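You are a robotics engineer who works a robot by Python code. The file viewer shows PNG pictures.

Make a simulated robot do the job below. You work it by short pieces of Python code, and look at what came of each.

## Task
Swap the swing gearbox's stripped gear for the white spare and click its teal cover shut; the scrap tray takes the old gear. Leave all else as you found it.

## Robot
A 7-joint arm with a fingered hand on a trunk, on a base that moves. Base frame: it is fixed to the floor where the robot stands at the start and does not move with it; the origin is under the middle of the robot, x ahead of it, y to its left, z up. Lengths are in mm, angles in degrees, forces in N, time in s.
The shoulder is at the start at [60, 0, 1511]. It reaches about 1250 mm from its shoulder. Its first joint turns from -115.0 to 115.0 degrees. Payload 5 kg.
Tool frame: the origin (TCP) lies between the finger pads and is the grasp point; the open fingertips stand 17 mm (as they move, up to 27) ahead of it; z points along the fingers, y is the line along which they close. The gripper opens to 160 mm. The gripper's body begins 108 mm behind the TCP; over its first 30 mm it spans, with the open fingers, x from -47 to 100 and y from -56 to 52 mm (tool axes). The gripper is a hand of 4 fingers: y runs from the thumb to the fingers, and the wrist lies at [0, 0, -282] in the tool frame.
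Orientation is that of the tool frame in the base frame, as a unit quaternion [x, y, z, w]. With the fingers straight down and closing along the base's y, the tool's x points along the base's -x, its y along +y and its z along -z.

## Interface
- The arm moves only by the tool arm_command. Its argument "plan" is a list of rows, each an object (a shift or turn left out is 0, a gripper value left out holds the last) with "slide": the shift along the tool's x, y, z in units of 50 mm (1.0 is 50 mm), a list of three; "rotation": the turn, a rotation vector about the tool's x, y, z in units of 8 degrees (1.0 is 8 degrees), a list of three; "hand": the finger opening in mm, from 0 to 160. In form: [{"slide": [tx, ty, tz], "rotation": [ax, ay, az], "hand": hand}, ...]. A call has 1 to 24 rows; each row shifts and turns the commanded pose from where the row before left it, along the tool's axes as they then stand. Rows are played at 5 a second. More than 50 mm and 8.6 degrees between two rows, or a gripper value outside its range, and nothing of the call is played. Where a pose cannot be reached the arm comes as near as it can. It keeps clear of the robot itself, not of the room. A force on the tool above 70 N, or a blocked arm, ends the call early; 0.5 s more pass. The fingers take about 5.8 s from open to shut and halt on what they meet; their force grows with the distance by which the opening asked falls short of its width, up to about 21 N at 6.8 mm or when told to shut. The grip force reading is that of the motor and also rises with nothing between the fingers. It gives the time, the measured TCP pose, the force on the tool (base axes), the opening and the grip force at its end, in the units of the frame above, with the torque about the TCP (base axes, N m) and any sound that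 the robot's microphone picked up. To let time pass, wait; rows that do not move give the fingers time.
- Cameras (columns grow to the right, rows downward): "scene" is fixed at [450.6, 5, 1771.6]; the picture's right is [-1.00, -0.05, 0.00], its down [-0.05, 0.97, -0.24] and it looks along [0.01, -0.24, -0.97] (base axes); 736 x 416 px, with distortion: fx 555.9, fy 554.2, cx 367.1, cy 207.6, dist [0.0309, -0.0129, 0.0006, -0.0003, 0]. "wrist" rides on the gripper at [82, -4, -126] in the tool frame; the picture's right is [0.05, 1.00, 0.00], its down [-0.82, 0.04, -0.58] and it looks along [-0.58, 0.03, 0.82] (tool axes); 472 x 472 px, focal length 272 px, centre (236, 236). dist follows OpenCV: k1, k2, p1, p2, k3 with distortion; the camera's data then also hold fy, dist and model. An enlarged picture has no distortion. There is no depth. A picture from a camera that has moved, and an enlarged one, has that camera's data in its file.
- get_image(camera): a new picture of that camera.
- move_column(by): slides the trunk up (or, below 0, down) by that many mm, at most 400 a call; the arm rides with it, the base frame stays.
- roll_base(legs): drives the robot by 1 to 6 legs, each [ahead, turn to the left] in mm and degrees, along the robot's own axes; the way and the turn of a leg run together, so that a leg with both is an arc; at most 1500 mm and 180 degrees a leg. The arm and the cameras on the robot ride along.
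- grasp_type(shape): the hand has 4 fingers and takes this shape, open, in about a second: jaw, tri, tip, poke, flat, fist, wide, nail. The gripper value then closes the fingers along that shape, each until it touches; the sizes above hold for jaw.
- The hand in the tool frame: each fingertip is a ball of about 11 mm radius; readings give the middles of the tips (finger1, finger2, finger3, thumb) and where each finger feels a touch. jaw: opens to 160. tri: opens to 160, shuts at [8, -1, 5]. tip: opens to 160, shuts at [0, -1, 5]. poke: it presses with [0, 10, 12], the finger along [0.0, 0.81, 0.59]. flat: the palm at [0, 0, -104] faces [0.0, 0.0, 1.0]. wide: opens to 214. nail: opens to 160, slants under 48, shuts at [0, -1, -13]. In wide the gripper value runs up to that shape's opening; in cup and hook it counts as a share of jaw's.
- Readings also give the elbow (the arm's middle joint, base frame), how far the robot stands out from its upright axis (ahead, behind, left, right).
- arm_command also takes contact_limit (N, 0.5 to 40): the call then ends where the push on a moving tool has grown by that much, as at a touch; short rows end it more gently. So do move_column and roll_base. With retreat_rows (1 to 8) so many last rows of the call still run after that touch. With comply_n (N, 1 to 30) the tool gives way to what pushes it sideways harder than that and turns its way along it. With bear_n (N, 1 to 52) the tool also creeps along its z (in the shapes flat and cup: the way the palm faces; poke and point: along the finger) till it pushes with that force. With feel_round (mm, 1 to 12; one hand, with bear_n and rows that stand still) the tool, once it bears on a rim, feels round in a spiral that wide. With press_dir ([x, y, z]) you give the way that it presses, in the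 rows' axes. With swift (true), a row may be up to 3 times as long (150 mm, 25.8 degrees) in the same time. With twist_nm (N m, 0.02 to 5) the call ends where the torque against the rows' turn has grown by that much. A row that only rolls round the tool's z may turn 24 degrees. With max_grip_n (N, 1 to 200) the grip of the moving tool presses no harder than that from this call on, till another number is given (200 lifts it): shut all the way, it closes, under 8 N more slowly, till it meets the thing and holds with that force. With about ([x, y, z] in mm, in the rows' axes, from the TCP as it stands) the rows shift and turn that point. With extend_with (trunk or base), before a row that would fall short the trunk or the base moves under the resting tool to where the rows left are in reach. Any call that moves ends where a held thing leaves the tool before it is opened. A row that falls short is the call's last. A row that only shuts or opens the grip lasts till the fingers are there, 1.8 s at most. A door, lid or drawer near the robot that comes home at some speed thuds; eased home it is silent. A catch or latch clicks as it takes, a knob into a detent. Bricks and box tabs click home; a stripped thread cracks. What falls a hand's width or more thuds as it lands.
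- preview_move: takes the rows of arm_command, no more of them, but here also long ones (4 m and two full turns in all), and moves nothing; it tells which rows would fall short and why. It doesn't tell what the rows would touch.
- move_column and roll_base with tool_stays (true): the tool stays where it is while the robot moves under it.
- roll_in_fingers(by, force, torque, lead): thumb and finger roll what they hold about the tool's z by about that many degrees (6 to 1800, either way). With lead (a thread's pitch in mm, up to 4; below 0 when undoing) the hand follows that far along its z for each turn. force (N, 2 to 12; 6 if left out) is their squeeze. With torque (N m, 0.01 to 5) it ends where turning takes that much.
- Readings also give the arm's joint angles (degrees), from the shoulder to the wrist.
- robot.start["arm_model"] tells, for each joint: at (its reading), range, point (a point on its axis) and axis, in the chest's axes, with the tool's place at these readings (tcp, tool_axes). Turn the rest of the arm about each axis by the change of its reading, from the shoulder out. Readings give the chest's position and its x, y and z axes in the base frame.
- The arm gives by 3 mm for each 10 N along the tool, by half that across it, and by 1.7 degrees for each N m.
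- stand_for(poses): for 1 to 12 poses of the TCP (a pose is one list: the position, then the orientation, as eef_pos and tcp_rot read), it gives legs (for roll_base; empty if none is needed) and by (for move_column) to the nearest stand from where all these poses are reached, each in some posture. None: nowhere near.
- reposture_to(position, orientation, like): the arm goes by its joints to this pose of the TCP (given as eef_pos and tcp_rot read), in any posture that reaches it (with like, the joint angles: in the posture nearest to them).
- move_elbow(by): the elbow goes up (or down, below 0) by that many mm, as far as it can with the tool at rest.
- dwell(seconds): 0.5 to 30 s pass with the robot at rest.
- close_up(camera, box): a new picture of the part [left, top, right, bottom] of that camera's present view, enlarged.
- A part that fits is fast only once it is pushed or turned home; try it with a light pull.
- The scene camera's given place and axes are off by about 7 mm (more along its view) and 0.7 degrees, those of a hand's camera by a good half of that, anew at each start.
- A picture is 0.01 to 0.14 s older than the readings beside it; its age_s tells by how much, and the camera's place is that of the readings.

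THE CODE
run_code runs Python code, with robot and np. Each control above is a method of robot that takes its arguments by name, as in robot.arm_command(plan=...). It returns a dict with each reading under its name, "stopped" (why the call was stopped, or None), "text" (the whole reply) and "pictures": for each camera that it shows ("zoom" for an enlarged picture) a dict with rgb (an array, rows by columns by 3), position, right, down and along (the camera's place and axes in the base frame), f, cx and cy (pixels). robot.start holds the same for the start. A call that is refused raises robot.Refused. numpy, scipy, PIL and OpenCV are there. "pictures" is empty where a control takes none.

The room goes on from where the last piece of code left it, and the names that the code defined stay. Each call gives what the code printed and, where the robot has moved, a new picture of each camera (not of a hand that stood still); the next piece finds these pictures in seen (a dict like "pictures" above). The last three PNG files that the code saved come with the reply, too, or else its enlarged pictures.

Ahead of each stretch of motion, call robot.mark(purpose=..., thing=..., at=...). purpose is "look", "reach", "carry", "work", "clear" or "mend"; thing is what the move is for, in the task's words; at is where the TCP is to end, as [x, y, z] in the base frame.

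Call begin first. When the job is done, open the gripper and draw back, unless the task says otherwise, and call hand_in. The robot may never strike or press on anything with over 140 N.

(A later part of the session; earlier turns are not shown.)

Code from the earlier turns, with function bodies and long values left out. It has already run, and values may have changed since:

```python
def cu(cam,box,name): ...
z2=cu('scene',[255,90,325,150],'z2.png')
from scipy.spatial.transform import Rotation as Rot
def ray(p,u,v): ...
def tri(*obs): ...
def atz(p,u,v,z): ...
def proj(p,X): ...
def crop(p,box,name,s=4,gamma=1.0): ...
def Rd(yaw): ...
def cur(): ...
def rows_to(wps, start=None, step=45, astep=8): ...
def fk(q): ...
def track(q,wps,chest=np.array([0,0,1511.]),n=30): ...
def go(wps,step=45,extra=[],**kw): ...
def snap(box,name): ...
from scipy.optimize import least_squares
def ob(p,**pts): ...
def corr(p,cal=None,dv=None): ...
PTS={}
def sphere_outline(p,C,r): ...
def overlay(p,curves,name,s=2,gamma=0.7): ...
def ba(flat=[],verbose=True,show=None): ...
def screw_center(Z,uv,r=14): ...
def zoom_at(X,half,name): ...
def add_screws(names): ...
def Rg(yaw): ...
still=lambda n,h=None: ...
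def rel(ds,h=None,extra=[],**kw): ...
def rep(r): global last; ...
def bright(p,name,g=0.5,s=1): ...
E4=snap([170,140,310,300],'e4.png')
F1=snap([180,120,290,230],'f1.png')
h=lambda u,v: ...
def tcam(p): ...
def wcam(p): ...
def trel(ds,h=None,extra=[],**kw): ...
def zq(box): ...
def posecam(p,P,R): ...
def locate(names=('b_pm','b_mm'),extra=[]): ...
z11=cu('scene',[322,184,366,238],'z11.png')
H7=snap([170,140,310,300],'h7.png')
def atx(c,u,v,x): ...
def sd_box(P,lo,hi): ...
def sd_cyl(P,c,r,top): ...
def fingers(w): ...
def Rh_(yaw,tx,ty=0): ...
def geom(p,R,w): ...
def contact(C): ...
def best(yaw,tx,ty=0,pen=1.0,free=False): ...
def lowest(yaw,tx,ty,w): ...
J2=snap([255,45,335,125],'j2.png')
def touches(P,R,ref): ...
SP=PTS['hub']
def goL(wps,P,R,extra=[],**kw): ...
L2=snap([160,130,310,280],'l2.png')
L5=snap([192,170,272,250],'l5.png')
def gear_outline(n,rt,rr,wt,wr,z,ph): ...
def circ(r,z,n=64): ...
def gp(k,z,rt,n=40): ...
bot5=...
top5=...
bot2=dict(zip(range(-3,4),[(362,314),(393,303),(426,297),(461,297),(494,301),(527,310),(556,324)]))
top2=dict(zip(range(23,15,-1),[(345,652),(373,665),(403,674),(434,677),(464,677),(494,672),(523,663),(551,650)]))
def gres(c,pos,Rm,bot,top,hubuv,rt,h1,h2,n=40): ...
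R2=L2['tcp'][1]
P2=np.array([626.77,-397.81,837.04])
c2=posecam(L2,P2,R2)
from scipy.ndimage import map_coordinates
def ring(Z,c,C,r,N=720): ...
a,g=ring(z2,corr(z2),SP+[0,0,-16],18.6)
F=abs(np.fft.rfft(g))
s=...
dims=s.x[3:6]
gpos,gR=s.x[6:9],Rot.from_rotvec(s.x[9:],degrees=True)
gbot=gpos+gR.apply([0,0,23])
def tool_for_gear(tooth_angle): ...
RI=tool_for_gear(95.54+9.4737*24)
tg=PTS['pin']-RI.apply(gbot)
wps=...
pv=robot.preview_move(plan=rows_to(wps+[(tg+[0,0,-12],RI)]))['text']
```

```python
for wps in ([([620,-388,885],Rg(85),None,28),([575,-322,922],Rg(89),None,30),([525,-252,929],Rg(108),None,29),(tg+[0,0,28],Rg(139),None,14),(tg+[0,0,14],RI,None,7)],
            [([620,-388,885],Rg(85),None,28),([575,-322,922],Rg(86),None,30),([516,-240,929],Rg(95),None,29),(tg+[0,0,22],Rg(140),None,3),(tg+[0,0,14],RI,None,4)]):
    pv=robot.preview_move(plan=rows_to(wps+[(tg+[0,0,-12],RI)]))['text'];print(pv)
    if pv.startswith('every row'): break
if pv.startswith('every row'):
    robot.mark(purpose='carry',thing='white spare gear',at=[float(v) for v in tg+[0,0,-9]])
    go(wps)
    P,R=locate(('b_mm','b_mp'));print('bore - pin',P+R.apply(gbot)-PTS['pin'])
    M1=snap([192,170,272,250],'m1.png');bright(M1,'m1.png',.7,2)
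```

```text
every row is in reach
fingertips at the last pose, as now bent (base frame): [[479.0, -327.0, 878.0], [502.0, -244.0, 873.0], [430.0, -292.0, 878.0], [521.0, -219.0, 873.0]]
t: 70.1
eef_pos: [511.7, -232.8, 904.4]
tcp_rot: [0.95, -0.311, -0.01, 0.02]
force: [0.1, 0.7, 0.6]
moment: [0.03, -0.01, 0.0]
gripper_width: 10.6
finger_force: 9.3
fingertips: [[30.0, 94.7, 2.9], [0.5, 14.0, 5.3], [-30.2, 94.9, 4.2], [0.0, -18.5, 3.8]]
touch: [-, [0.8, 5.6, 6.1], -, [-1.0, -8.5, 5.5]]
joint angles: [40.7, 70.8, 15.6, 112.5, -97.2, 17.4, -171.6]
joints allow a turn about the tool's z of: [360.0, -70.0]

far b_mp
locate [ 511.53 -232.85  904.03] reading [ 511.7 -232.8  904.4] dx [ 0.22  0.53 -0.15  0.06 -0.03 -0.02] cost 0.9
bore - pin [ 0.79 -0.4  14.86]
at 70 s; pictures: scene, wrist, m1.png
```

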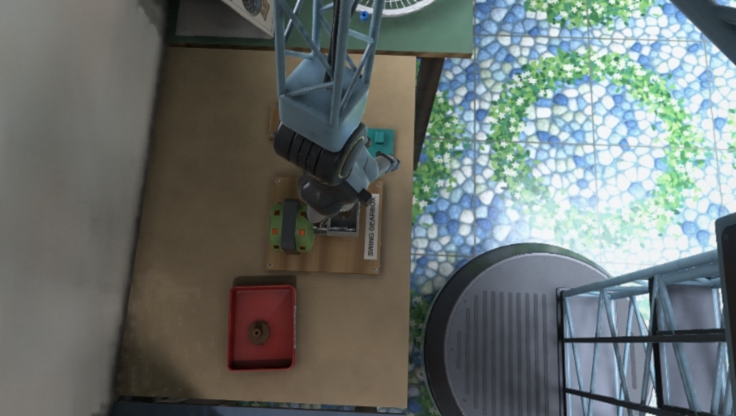

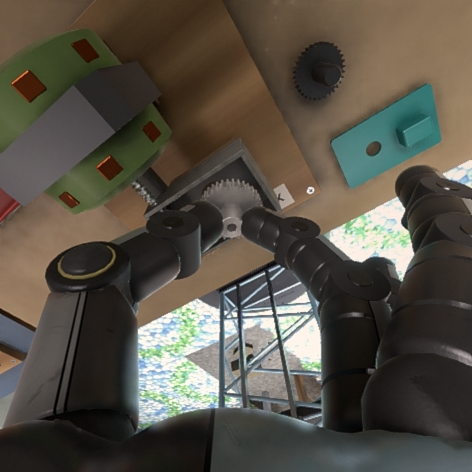

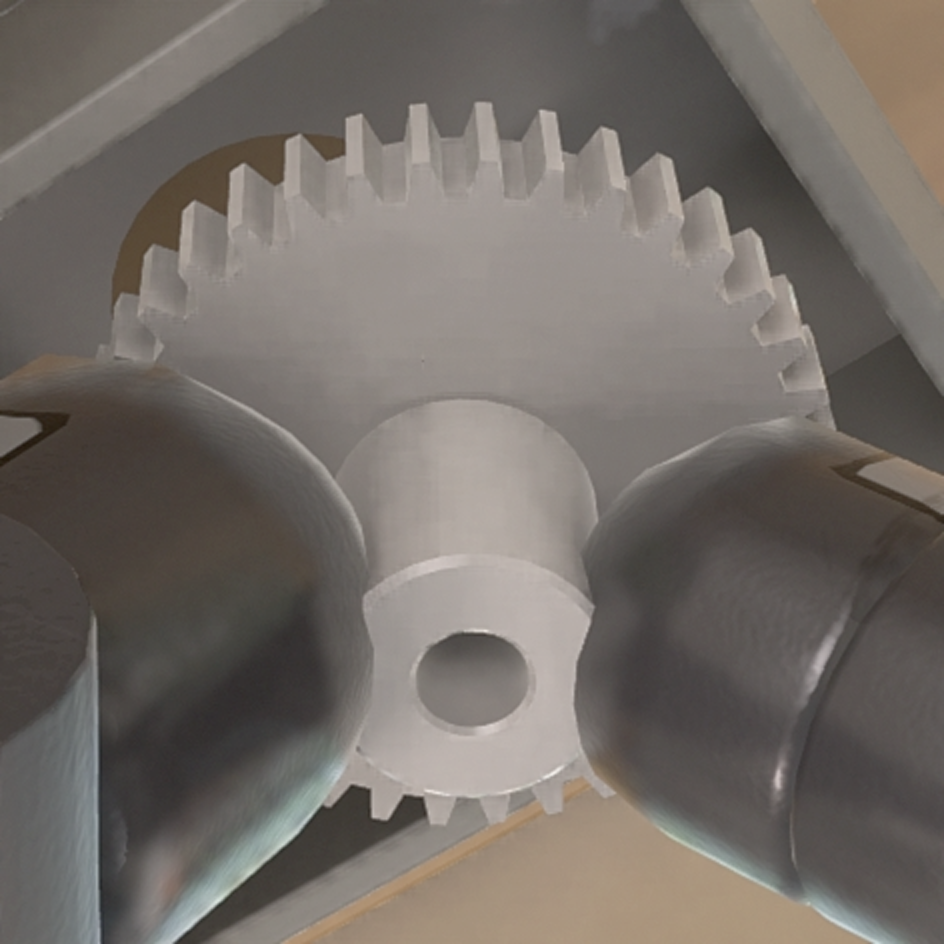

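```python
rel([[-0.3,0.15,-4.3]]*3,extra=still(1))
P,R=locate(('b_mm',));print('bore - pin',P+R.apply(gbot)-PTS['pin'])
M2=snap([205,125,295,215],'m2.png')
c=posecam(M2,P,R);rim=[PTS[k] for k in('r_pp','r_pm','r_mm','r_mp')]
print(proj(c,PTS['r_pm'])*2)
bright(M2,'m2.png',.6,2)
M3=snap([140,120,320,300],'m3.png');overlay(M3,[(posecam(M3,P,R),rim,(0,255,0))],'m3.png',gamma=.6)
```

```text
t: 71.1
eef_pos: [509.8, -234.2, 891.2]
tcp_rot: [0.95, -0.313, -0.011, 0.021]
force: [0.8, 1.1, -0.4]
moment: [0.01, -0.01, 0.01]
gripper_width: 10.2
finger_force: 9.7
fingertips: [[30.0, 94.7, 2.9], [0.5, 14.0, 5.3], [-30.2, 94.9, 4.2], [-0.4, -16.7, 3.0]]
touch: [-, [0.9, 6.5, 7.2], -, [-0.3, -10.9, 9.4]]
joint angles: [40.6, 72.3, 15.3, 111.6, -99.4, 17.4, -169.6]
joints allow a turn about the tool's z of: [360.0, -70.0]

locate [ 510.13 -233.26  890.76] reading [ 509.8 -234.2  891.2] dx [ 0.49  0.56 -0.32  0.06 -0.06 -0.01] cost 1.7
bore - pin [-0.66 -0.84  1.59]
[357.83 395.22]
at 71 s; pictures: scene, wrist, m2.png, m3.png
```

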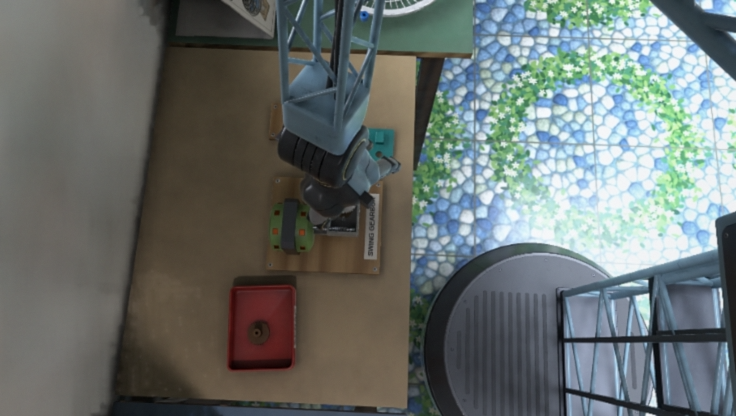

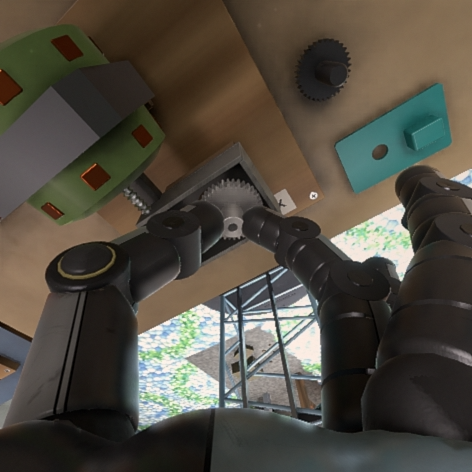

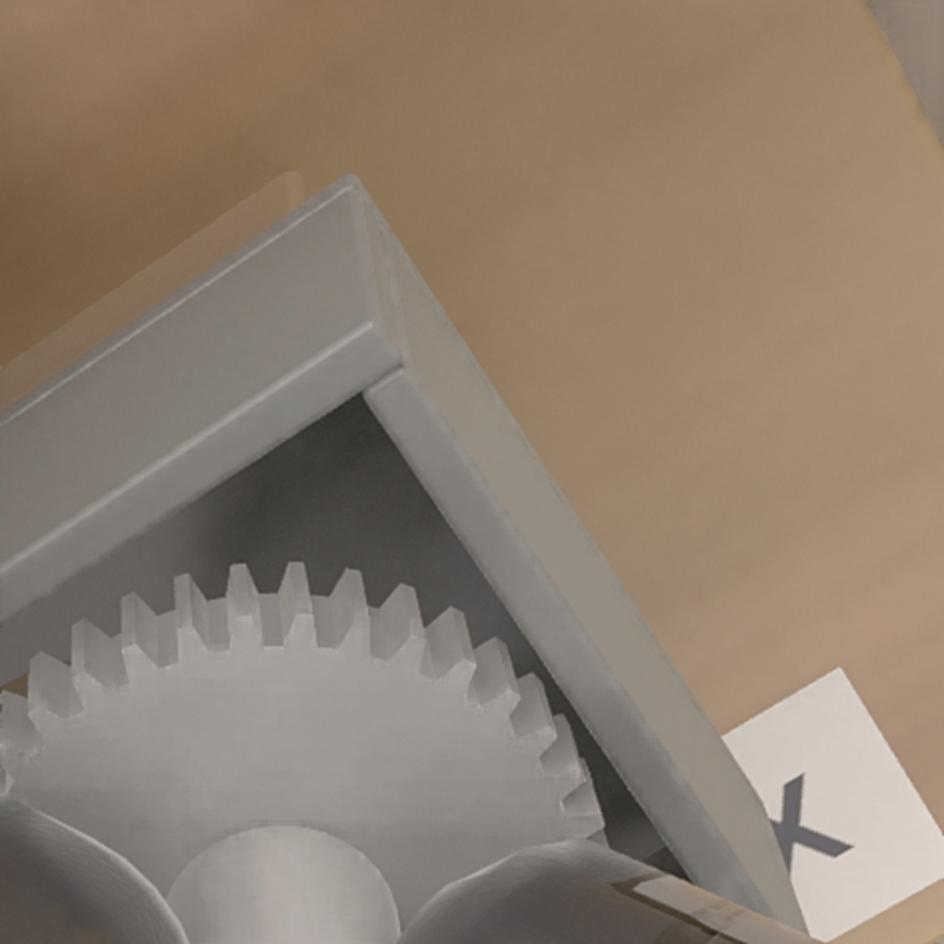

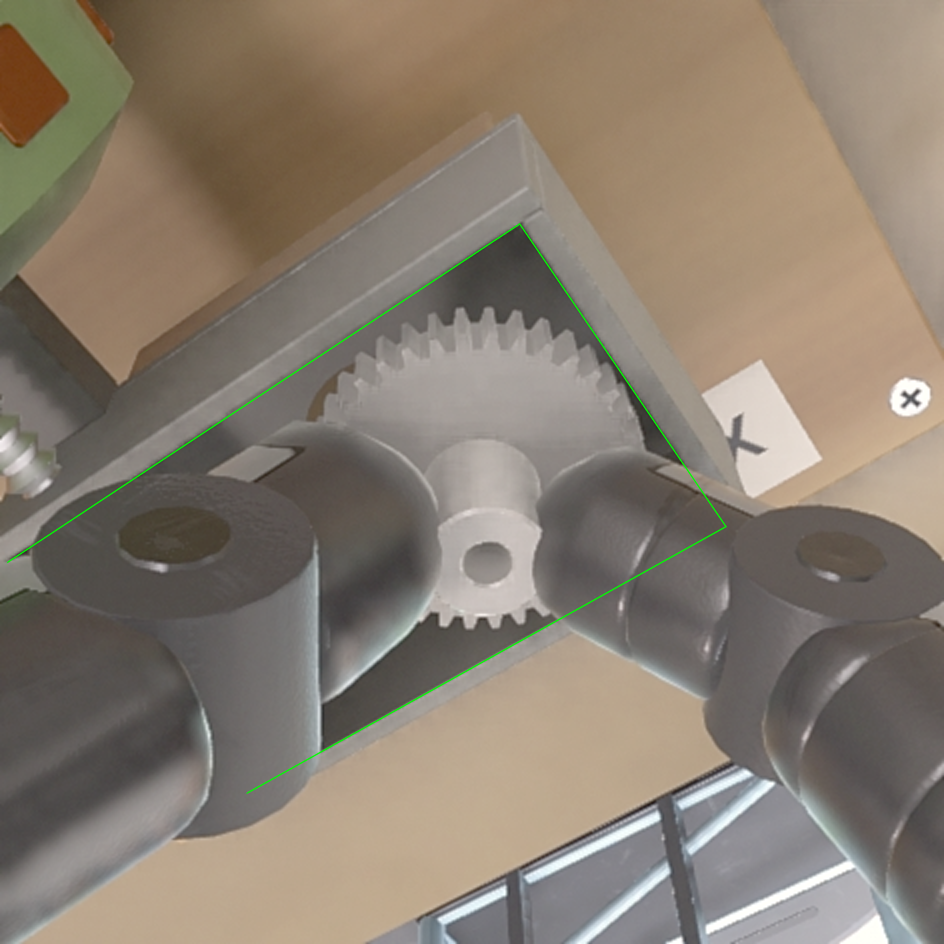

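```python
rel([[0.6,0.75,-0.8]]+[[0,0,-1.5]]*4,contact_limit=3)
P,R=locate(('b_mm',));print('bore - pin',P+R.apply(gbot)-PTS['pin']);touches(P,R,PTS['ohub'])
M4=snap([192,170,272,250],'m4.png');bright(M4,'m4.png',.7,2)
```

```text
t: 72.6
eef_pos: [511.3, -232.7, 884.0]
tcp_rot: [0.95, -0.312, -0.011, 0.022]
force: [-0.4, -1.7, 0.7]
moment: [-0.06, 0.02, -0.02]
gripper_width: 10.2
finger_force: 10.2
fingertips: [[30.0, 94.7, 2.9], [0.5, 14.0, 5.3], [-30.2, 94.9, 4.2], [-0.4, -16.7, 3.0]]
touch: [-, [2.3, 7.4, 9.6], -, [-1.0, -10.1, 8.6]]
joint angles: [40.8, 73.3, 15.7, 111.0, -100.4, 18.0, -168.8]
joints allow a turn about the tool's z of: [360.0, -70.0]

locate [ 510.35 -231.66  883.46] reading [ 511.3 -232.7  884. ] dx [ 0.14  0.59 -0.11  0.05 -0.02 -0.03] cost 1.0
bore - pin [-0.48  0.7  -5.72]
touch at [-3.28 -7.03  5.05]
touch at [4.46 9.04 5.24]
tip [ -8.5  -11.12   9.68]
tip [ 9.05 14.18 10.51]
at 73 s; pictures: scene, wrist, m4.png
```

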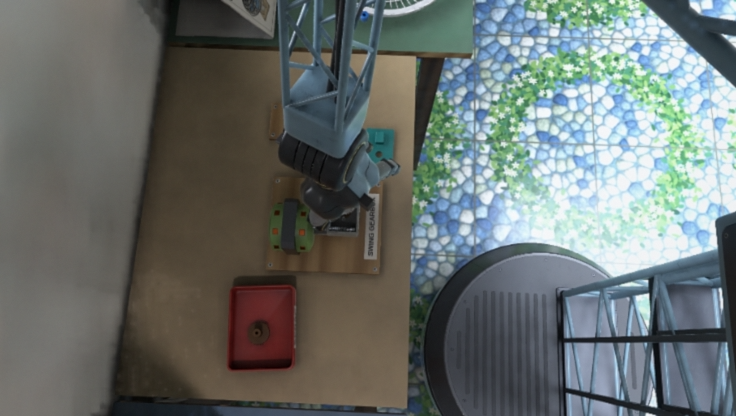

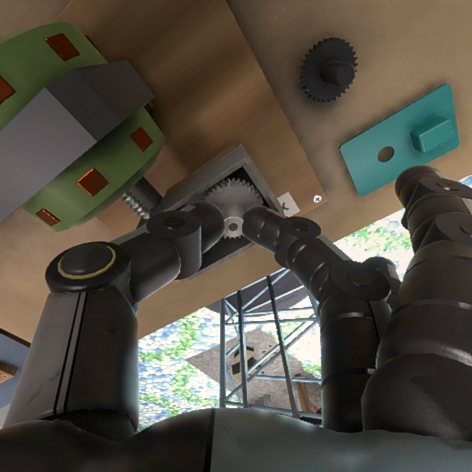

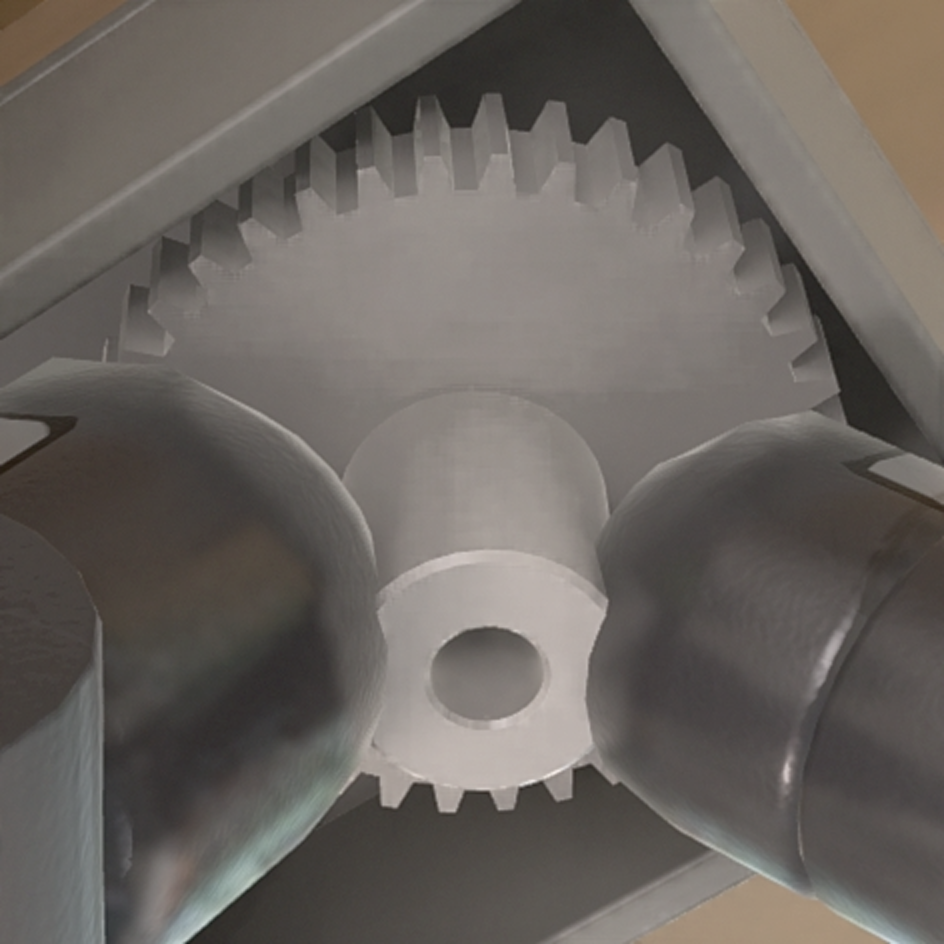

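```python
rel([[0.1,-0.5,-1.0],[0,0,-1.0],[0,0,-0.8]],contact_limit=3)
P,R=locate(('b_mm',));print('bore - pin',P+R.apply(gbot)-PTS['pin']);touches(P,R,PTS['ohub'])
robot.mark(purpose='clear',thing='white spare gear',at=[510.5,-232.3,905])
rep(robot.arm_command(plan=[{'hand':19}]))
P,R=locate(('b_mm',));touches(P,R,PTS['ohub'])
M5=snap([192,160,272,240],'m5.png');c=posecam(M5,P,R)
overlay(M5,[(c,circ(7,0)+PTS['ohub'],(0,255,0))],'m5.png')
```

```text
t: 73.5
eef_pos: [511.2, -232.3, 880.3]
tcp_rot: [0.95, -0.312, -0.01, 0.021]
force: [0.1, -1.1, 0.1]
moment: [0.0, 0.02, 0.0]
gripper_width: 10.2
finger_force: 10.4
fingertips: [[30.0, 94.7, 2.9], [0.5, 14.0, 5.3], [-30.2, 94.9, 4.2], [-0.4, -16.7, 3.0]]
touch: [-, [1.3, 8.8, 7.7], -, [-1.2, -9.7, 8.2]]
joint angles: [40.8, 73.5, 15.6, 110.8, -100.5, 17.8, -168.8]
joints allow a turn about the tool's z of: [360.0, -70.0]

locate [ 510.32 -231.92  880.69] reading [ 511.2 -232.3  880.3] dx [-0.54  0.81  0.33  0.04  0.06 -0.07] cost 2.7
bore - pin [-0.47  0.48 -8.49]
touch at [-4.88 -7.74  4.24]
touch at [4.07 8.6  2.9 ]
tip [ -8.53 -11.36   6.88]
tip [ 9.04 13.93  7.77]
t: 75.0
eef_pos: [511.3, -232.0, 881.9]
tcp_rot: [0.95, -0.311, -0.01, 0.021]
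force: [-2.4, 0.9, 1.0]
mean force: [-0.48, 0.58, 0.41]
moment: [0.01, 0.01, 0.0]
gripper_width: 20.7
finger_force: 0.0
fingertips: [[30.0, 94.7, 2.9], [-0.4, 17.9, 5.1], [-30.2, 94.9, 4.2], [-0.2, -21.0, 2.6]]
touch: [-, [5.9, 23.2, 12.1], -, [8.9, -29.5, 9.8]]
joint angles: [40.8, 73.5, 15.6, 110.8, -100.4, 17.8, -168.9]
joints allow a turn about the tool's z of: [360.0, -70.0]

locate [ 510.54 -231.16  881.63] reading [ 511.3 -232.   881.9] dx [-0.53  0.78  0.32  0.04  0.06 -0.07] cost 2.5
touch at [ -9.6  -21.45   1.42]
touch at [24.07 19.27  1.26]
tip [-11.31 -13.22   8.21]
tip [11.94 18.05  8.91]
at 75 s; pictures: scene, wrist, m5.png
```

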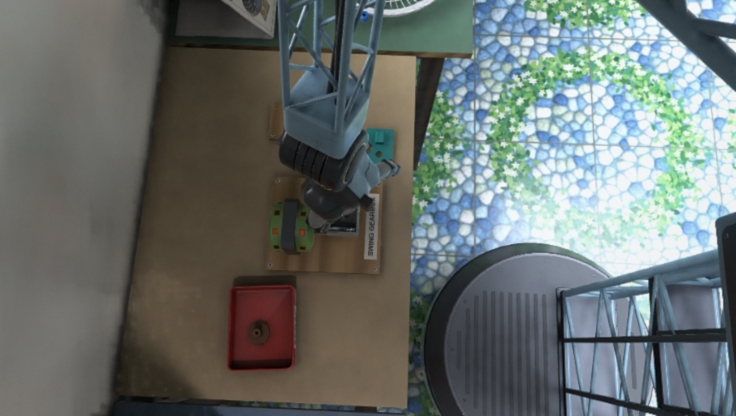

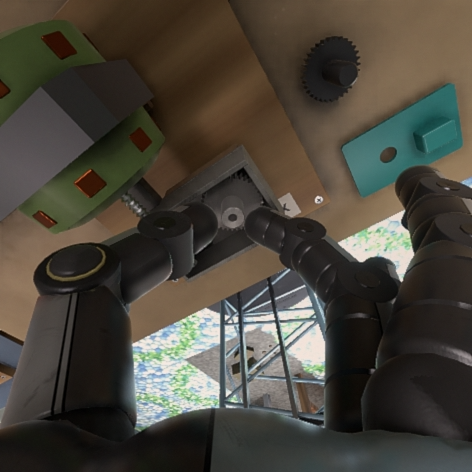

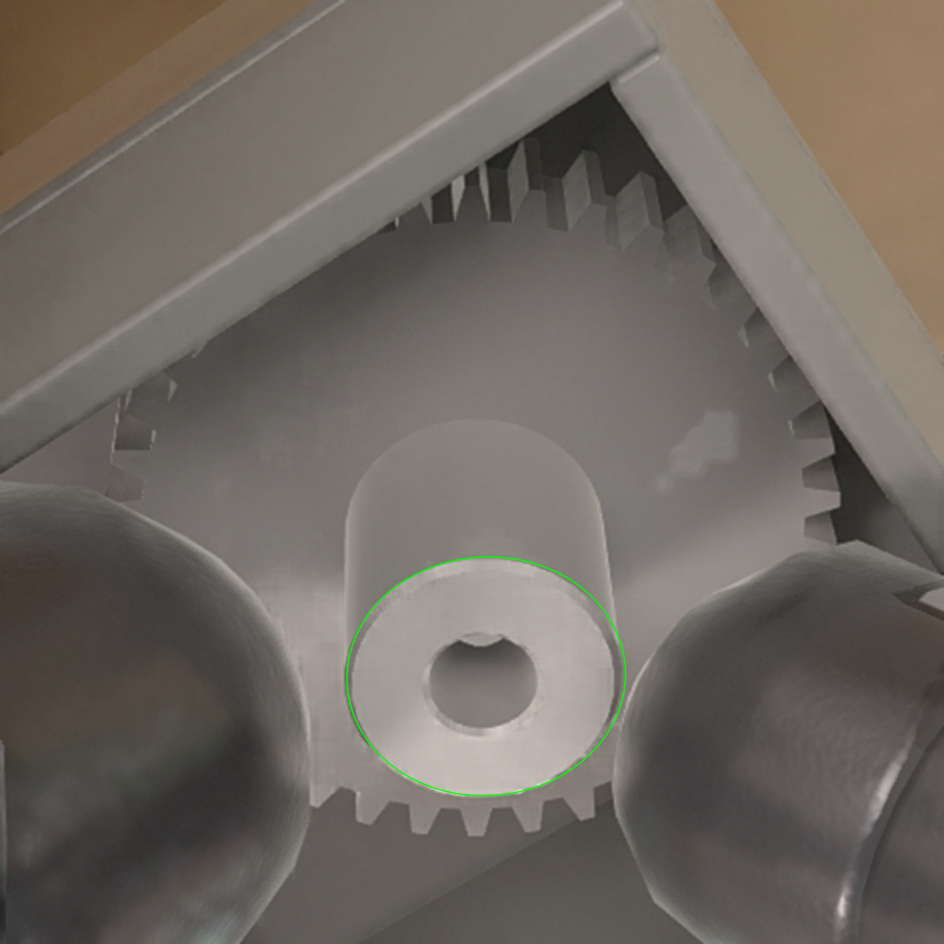

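```python
dk,e=tri((wcam(H7),405/2,541/2),(wcam(J2),675/2,444/2));print(dk,e)
p,R=cur();RD=Rg(91)
td=dk+[0,0,-5.5]-RD.apply([0,-1.5,5.3]);print(td)
wps=[(p+[0,0,22],R,None,11),([517,-255,912],Rg(122),24,20),([532,-305,898],Rg(97),24,20),(td+[0,0,36],RD,24,15),(td+[0,0,22],RD,24,7)]
pv=robot.preview_move(plan=rows_to(wps+[(td,RD)]))['text'];print(pv)
if pv.startswith('every row'):
    robot.mark(purpose='reach',thing='dark gear',at=[float(v) for v in td])
    go(wps)
    N1=snap([185,150,275,240],'n1.png');bright(N1,'n1.png',.55,2)
    z14=cu('scene',[322,184,366,238],'z14.png');bright(z14,'z14.png',.8,2)
```

```text
[ 536.66 -322.99  843.89] [0.19, 0.19]
[ 535.35 -323.02  843.74]
every row is in reach
fingertips at the last pose, as now bent (base frame): [[440.0, -355.0, 842.0], [517.0, -323.0, 839.0], [439.0, -295.0, 843.0], [555.0, -323.0, 839.0]]
t: 78.1
eef_pos: [533.9, -323.3, 866.3]
tcp_rot: [0.713, -0.701, -0.015, 0.01]
force: [1.2, -0.8, 0.1]
moment: [0.02, 0.04, 0.01]
gripper_width: 25.1
finger_force: 0.0
fingertips: [[29.4, 123.7, -13.9], [-0.5, 22.6, 6.1], [-30.0, 123.7, -13.7], [-0.2, -23.6, 4.2]]
joint angles: [50.3, 77.2, 19.0, 99.6, -74.4, 20.4, -152.9]
joints allow a turn about the tool's z of: [360.0, -20.0]
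at 78 s; pictures: scene, wrist, n1.png, z14.png
```

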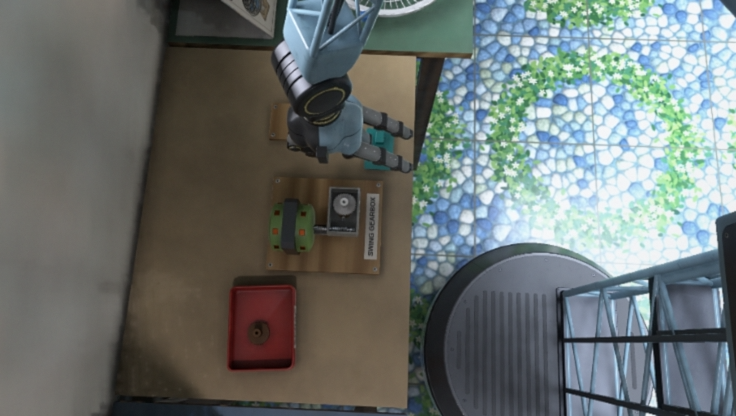

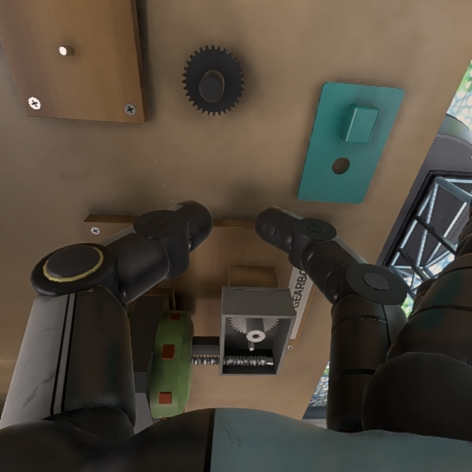

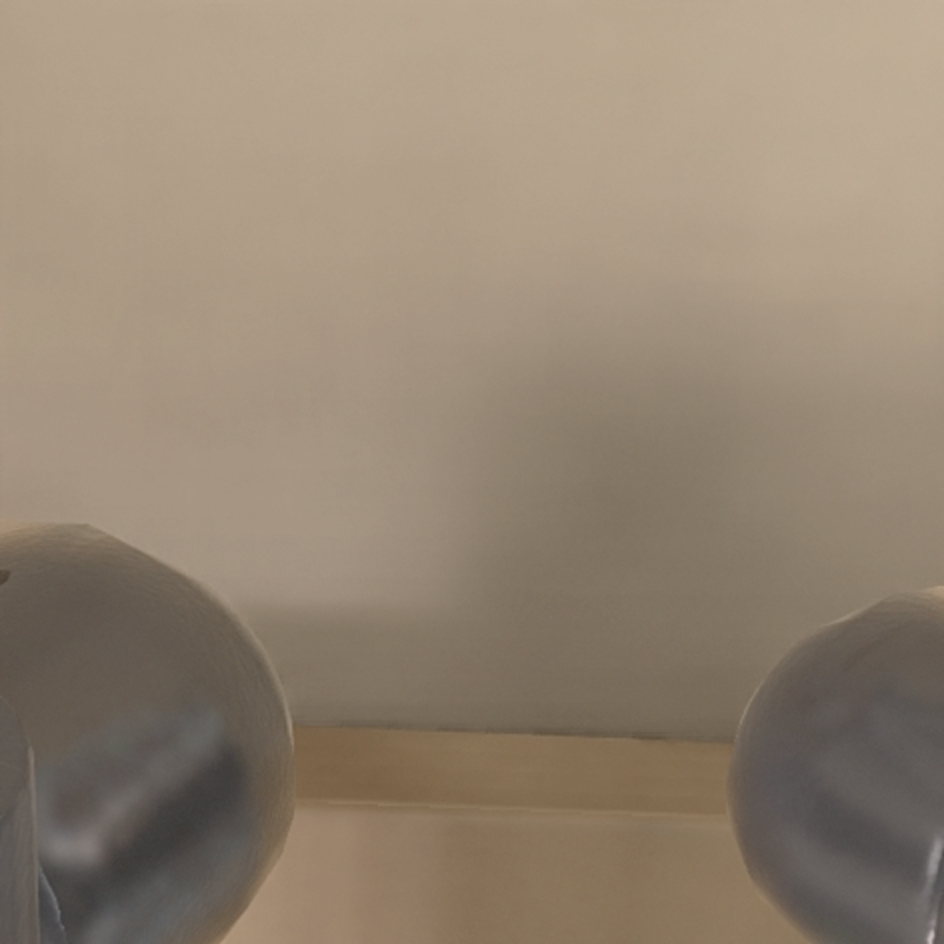

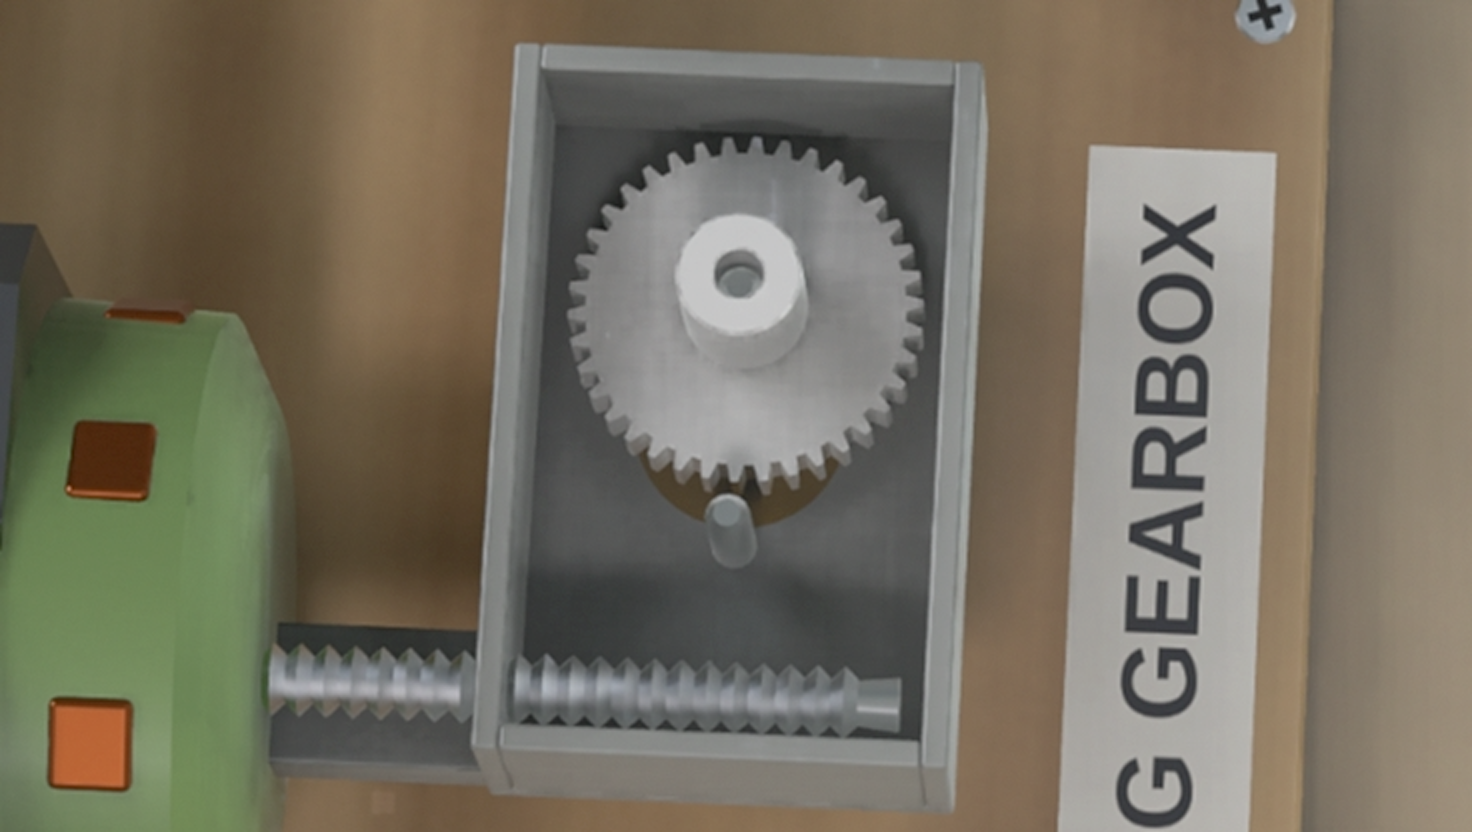

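```python
P,R=locate(('s_pp','s_mp','b_pm','b_mp'))
N2=snap([172,40,252,120],'n2.png');bright(N2,'n2.png',.55,2)
N3=snap([285,75,420,210],'n3.png');bright(N3,'n3.png',.8,2)
N_pose=(P,R)
z15=cu('scene',[290,100,410,180],'z15.png')
```

```text
locate [ 534.19 -322.72  865.1 ] reading [ 533.9 -323.3  866.3] dx [ 0.36  0.35 -0.82 -0.06 -0.02 -0.02] cost 2.7
at 78 s; pictures: n2.png, n3.png, z15.png
```

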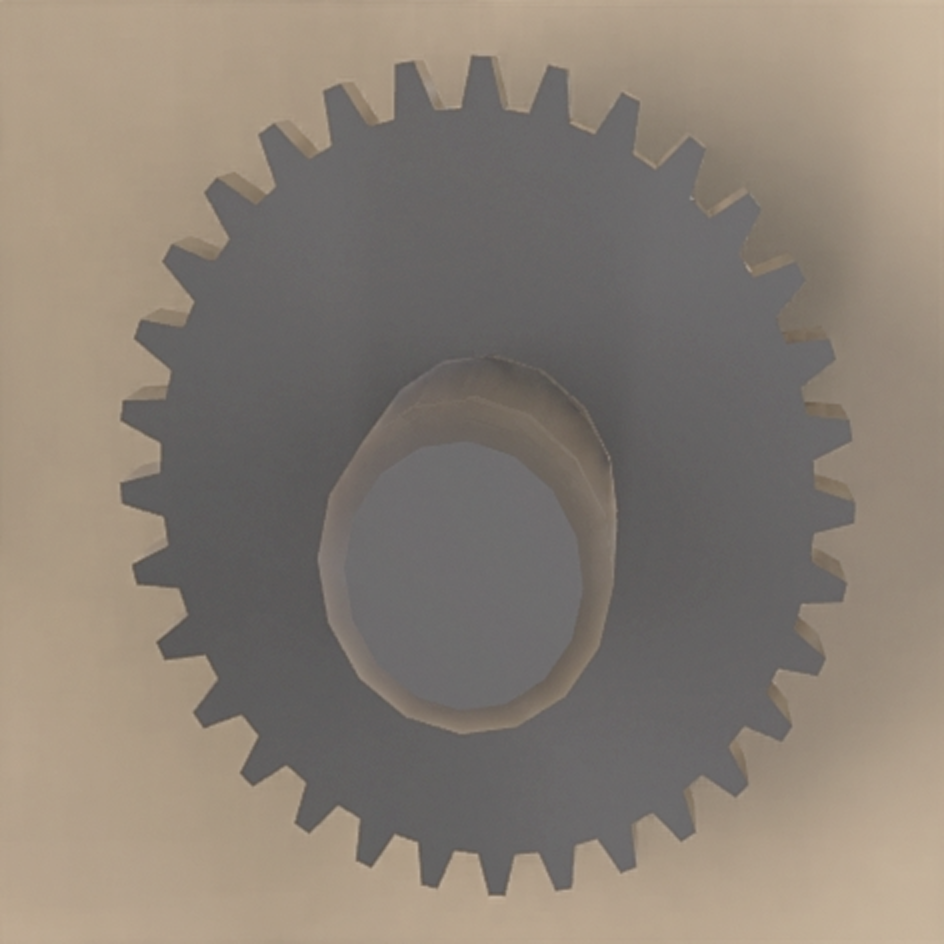

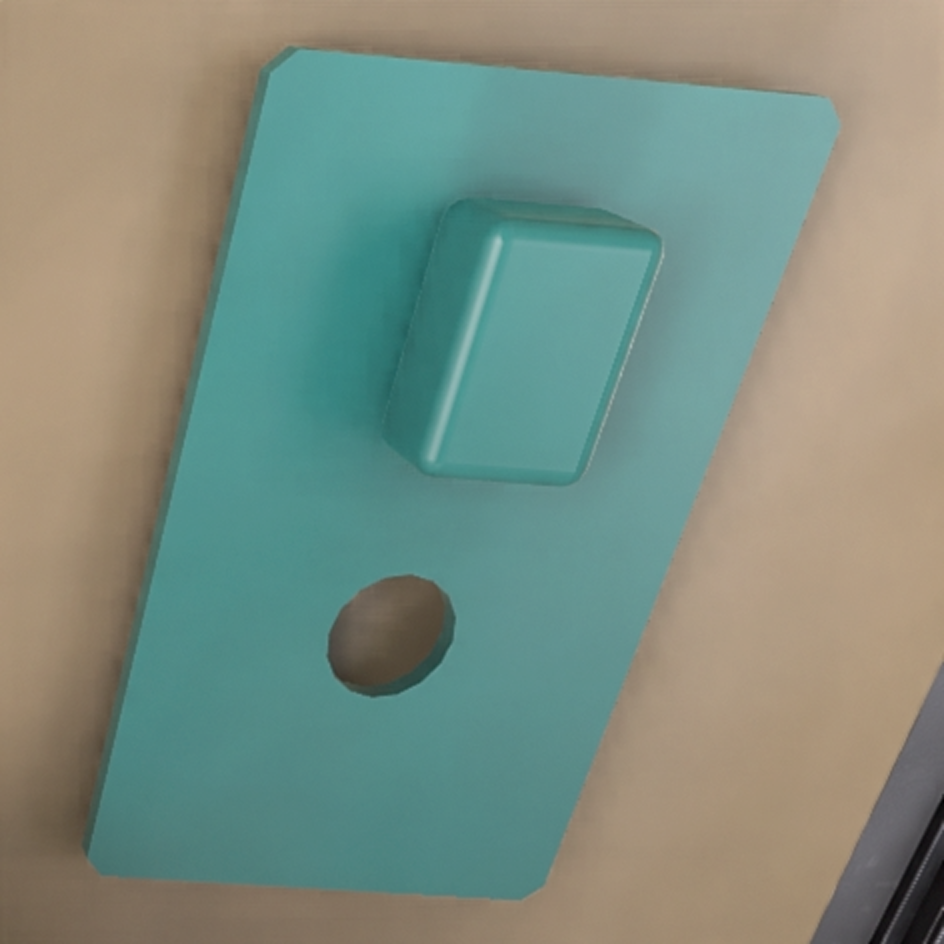

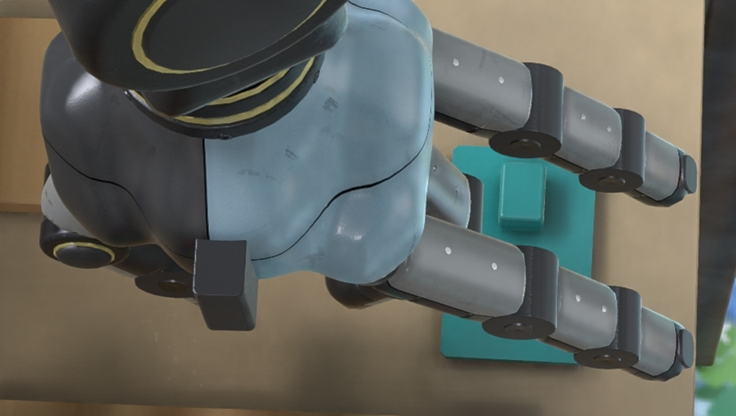

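```python
T=[(482,56),(558,67),(630,96),(697,142),(754,200),(800,270),(833,349),(851,431),(855,512),(846,592),(822,666),(786,735),(740,792),(688,837),(628,869),(564,890),(497,895),(429,886),(364,864),(302,828),(247,780),(198,720),(160,651),(135,574),(121,493),(122,410),(138,329),(168,252),(210,186),(265,129),(331,89),(405,64)]
c=posecam(N2,P,R)
s=least_squares(lambda x:gres(c,np.r_[x[:2],843.5],Rd(x[2]),{},dict(enumerate(T)),(463,576),x[3],x[4],0,32),[540,-390,90,17.5,28]);print(s.x,s.cost)
dk=np.r_[s.x[:2],843.5];dk_yaw=s.x[2];dk_rt=s.x[3]
def phase(Z,c,C,r,n):
    a,g=ring(Z,c,C,r);z=np.sum((g-g.mean())*np.exp(1j*n*a));return (np.degrees(np.angle(z))/n-90.8+180/n)%(360/n)-180/n
print('white tooth offset from the pin line',phase(z14,corr(z14),atz(corr(z14),746/2,309/2,853.3),18.9,38))
c=wcam(F1);C=atz(c,415/2,582/2,864)
for uv in[(412,394),(450,397),(371,399),(619,557),(621,595),(209,592),(210,555)]:
    X=atz(c,uv[0]/2,uv[1]/2,864)-C;print(round((np.degrees(np.arctan2(X[1],X[0]))-90.8+5.625)%11.25-5.625,1),end=' ')
c=corr(z11);C=atz(c,742/2,306/2,853.3)
for uv in[(746,136),(742,478),(773,138),(715,477)]:
    X=atz(c,uv[0]/2,uv[1]/2,853.3)-C;print('old',round((np.degrees(np.arctan2(X[1],X[0]))-90.8+4.737)%9.474-4.737,1),end=' ')
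c=posecam(N3,P,R);print()
print([atz(c,u/2,v/2,805.8) for u,v in[(276,47),(853,100),(540,902),(85,874),(392,636)]])
print([atz(wcam(E4),u,v,805.8) for u,v in[(66,103),(331,117),(286,416),(78,409),(187,319)]])
```

```text
[ 548.61 -389.11   92.98   17.31   26.57] 5.332747146783427
white tooth offset from the pin line -0.6446954890190639
3.3 3.8 3.7 -1.1 -1.3 5.6 -5.6 old 1.7 old 3.0 old 2.3 old 3.8 
[array([ 482.73, -393.43,  805.8 ]), array([ 430.73, -393.27,  805.8 ]), array([ 430.9 , -313.73,  805.8 ]), array([ 482.73, -314.  ,  805.8 ]), array([ 456.88, -342.78,  805.8 ])]
[array([ 482.81, -393.96,  805.8 ]), array([ 431.4 , -394.27,  805.8 ]), array([ 430.89, -313.92,  805.8 ]), array([ 482.98, -313.8 ,  805.8 ]), array([ 457.24, -343.26,  805.8 ])]
at 78 s; pictures: none, as the robot has not moved
```

```python
RD=Rg(88)
td=dk+[0,0,-6]-RD.apply([0,-1.3,5.3]);print(td)
wps=[([540,-345,866],RD,None,25),(td+[0,4,20],RD,None,22),(td+[0,0,12],RD,None,10),(td+[0,0,2],RD,None,5)]
pv=robot.preview_move(plan=rows_to(wps,start=(P,R)))['text'];print(pv)
if pv.startswith('every row'):
    robot.mark(purpose='reach',thing='dark gear',at=[float(v) for v in td])
    goL(wps,P,R,extra=still(1))
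    P,R=locate(('s_mp','s_mm','s_pp'));print(R.inv().apply(dk+[0,0,-6]-P))
    N4=snap([185,170,275,260],'n4.png');overlay(N4,[(posecam(N4,P,R),circ(4.7,0)+dk,(0,255,0))],'n4.png',gamma=.55)
```

```text
[ 547.5  -389.07  842.84]
every row is in reach
fingertips at the last pose, as now bent (base frame): [[423.0, -415.0, 863.0], [525.0, -389.0, 840.0], [426.0, -355.0, 863.0], [572.0, -390.0, 840.0]]
t: 79.8
eef_pos: [549.4, -391.9, 844.5]
tcp_rot: [-0.696, 0.718, 0.012, -0.013]
force: [0.5, -0.3, 0.4]
moment: [0.0, 0.0, 0.03]
gripper_width: 25.1
finger_force: 0.0
fingertips: [[29.4, 123.7, -13.9], [-0.5, 22.6, 6.1], [-30.0, 123.7, -13.7], [-0.2, -23.6, 4.2]]
joint angles: [56.0, 81.8, 22.8, 90.1, -68.6, 26.0, -163.7]
joints allow a turn about the tool's z of: [360.0, -10.0]

far s_mp
locate [ 551.55 -388.78  841.12] reading [ 549.4 -391.9  844.5] dx [ 1.65  2.68 -3.47 -0.27  0.59 -0.85] cost 159.4
[0.43 2.75 3.75]
at 80 s; pictures: scene, wrist, n4.png
```

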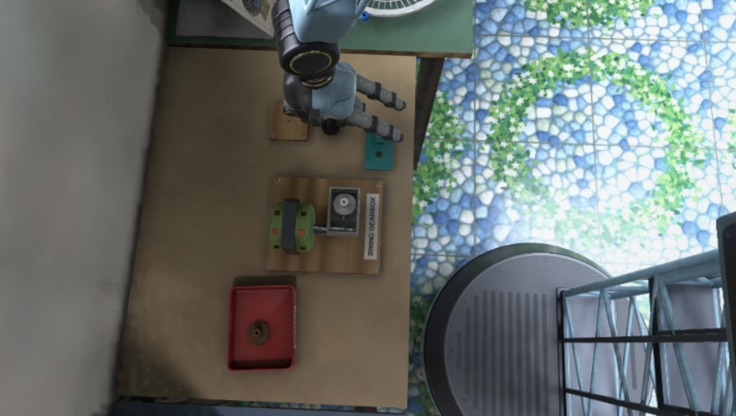

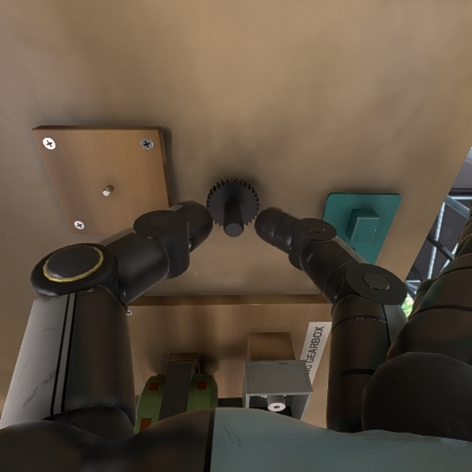

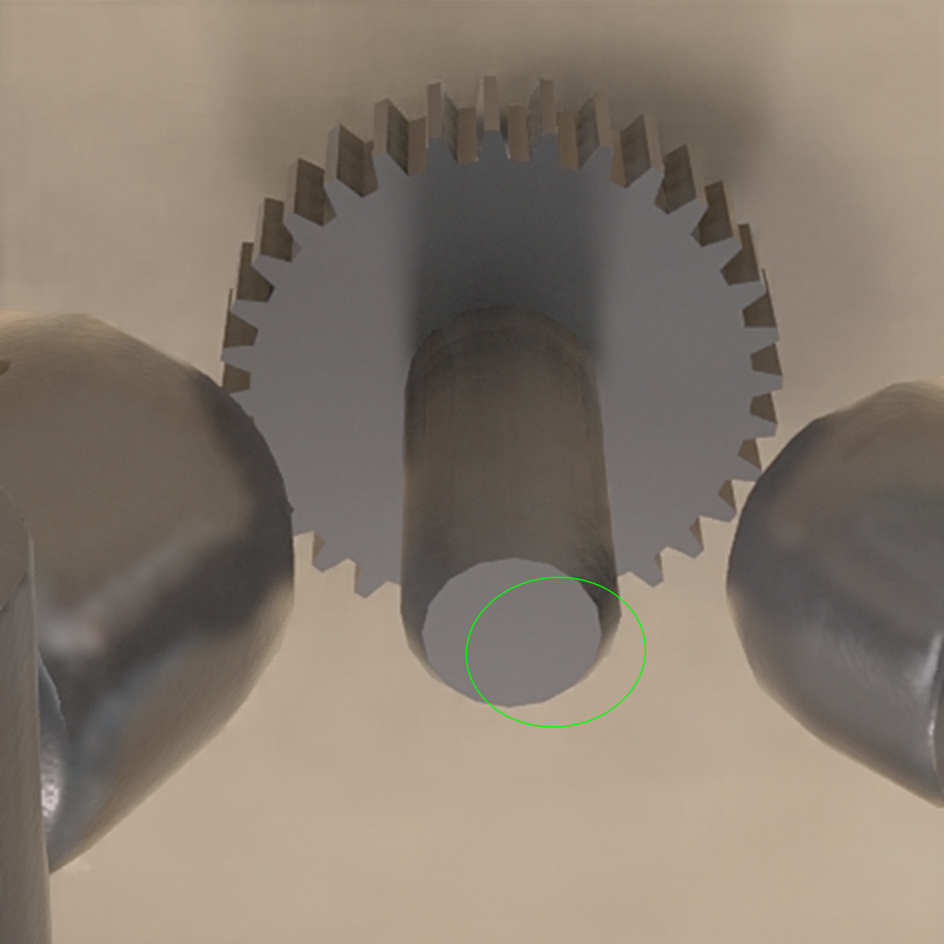

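```python
P,R=locate(('s_mm','s_pm'));k1=R.inv().apply(dk+[0,0,-6]-P)
X=atz(posecam(N4,P,R),511/2,632/2,843.5);k2=R.inv().apply(X+[0,0,-6]-P);print(k1,k2)
if np.linalg.norm(k1-k2)<1.2:
    trel([[k2[0],k2[1]+0.9,k2[2]-5.0]],extra=still(1))
    P,R=locate(('s_mm','s_pm'));k3=R.inv().apply(X+[0,0,-6]-P);print(k3)
    N5=snap([185,170,275,260],'n5.png');bright(N5,'n5.png',.55,2);N5_pose=(P,R)
    if abs(k3[0])<0.9 and abs(k3[1]+1)<1.3:
        rep(robot.arm_command(plan=still(3,0),max_grip_n=12))
        P,R=locate(('s_mm','s_pm'))
        N6=snap([185,170,275,260],'n6.png');bright(N6,'n6.png',.5,2)
```

```text
locate [ 549.56 -390.18  845.11] reading [ 549.4 -391.9  844.5] dx [-0.34  1.28  0.53  0.03 -0.02 -0.01] cost 4.8
[-1.06  0.72  7.64] [-0.9   0.49  7.64]
t: 80.4
eef_pos: [548.3, -389.2, 841.2]
tcp_rot: [-0.695, 0.719, 0.011, -0.013]
force: [-0.7, 0.4, -0.6]
moment: [0.04, -0.01, -0.03]
gripper_width: 25.1
finger_force: 0.0
fingertips: [[29.4, 123.7, -13.9], [-0.5, 22.6, 6.1], [-30.0, 123.7, -13.7], [-0.2, -23.6, 4.2]]
joint angles: [55.8, 82.0, 22.5, 90.1, -68.8, 25.7, -163.4]
joints allow a turn about the tool's z of: [360.0, -10.0]

locate [ 547.91 -388.86  841.72] reading [ 548.3 -389.2  841.2] dx [ 0.31  0.44  0.1   0.01 -0.    0.03] cost 0.7
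[ 0.37 -1.08  4.19]
t: 82.4
eef_pos: [548.4, -389.0, 841.3]
tcp_rot: [-0.695, 0.719, 0.011, -0.013]
force: [0.8, -0.2, -0.3]
mean force: [-0.04, -0.22, 0.16]
moment: [-0.02, -0.01, -0.01]
gripper_width: 7.8
finger_force: 11.3
fingertips: [[30.9, 101.7, 2.7], [0.7, 13.2, 6.0], [-30.4, 101.9, 1.1], [0.4, -16.8, 4.3]]
touch: [-, [0.7, 4.7, 5.8], -, [-0.4, -6.7, 4.0]]
joint angles: [55.8, 82.0, 22.5, 90.1, -68.8, 25.7, -163.4]
joints allow a turn about the tool's z of: [360.0, -10.0]

locate [ 547.85 -388.63  841.85] reading [ 548.4 -389.   841.3] dx [ 0.15  0.51  0.18  0.01 -0.01  0.03] cost 0.7
at 82 s; pictures: scene, wrist, n5.png, n6.png
```

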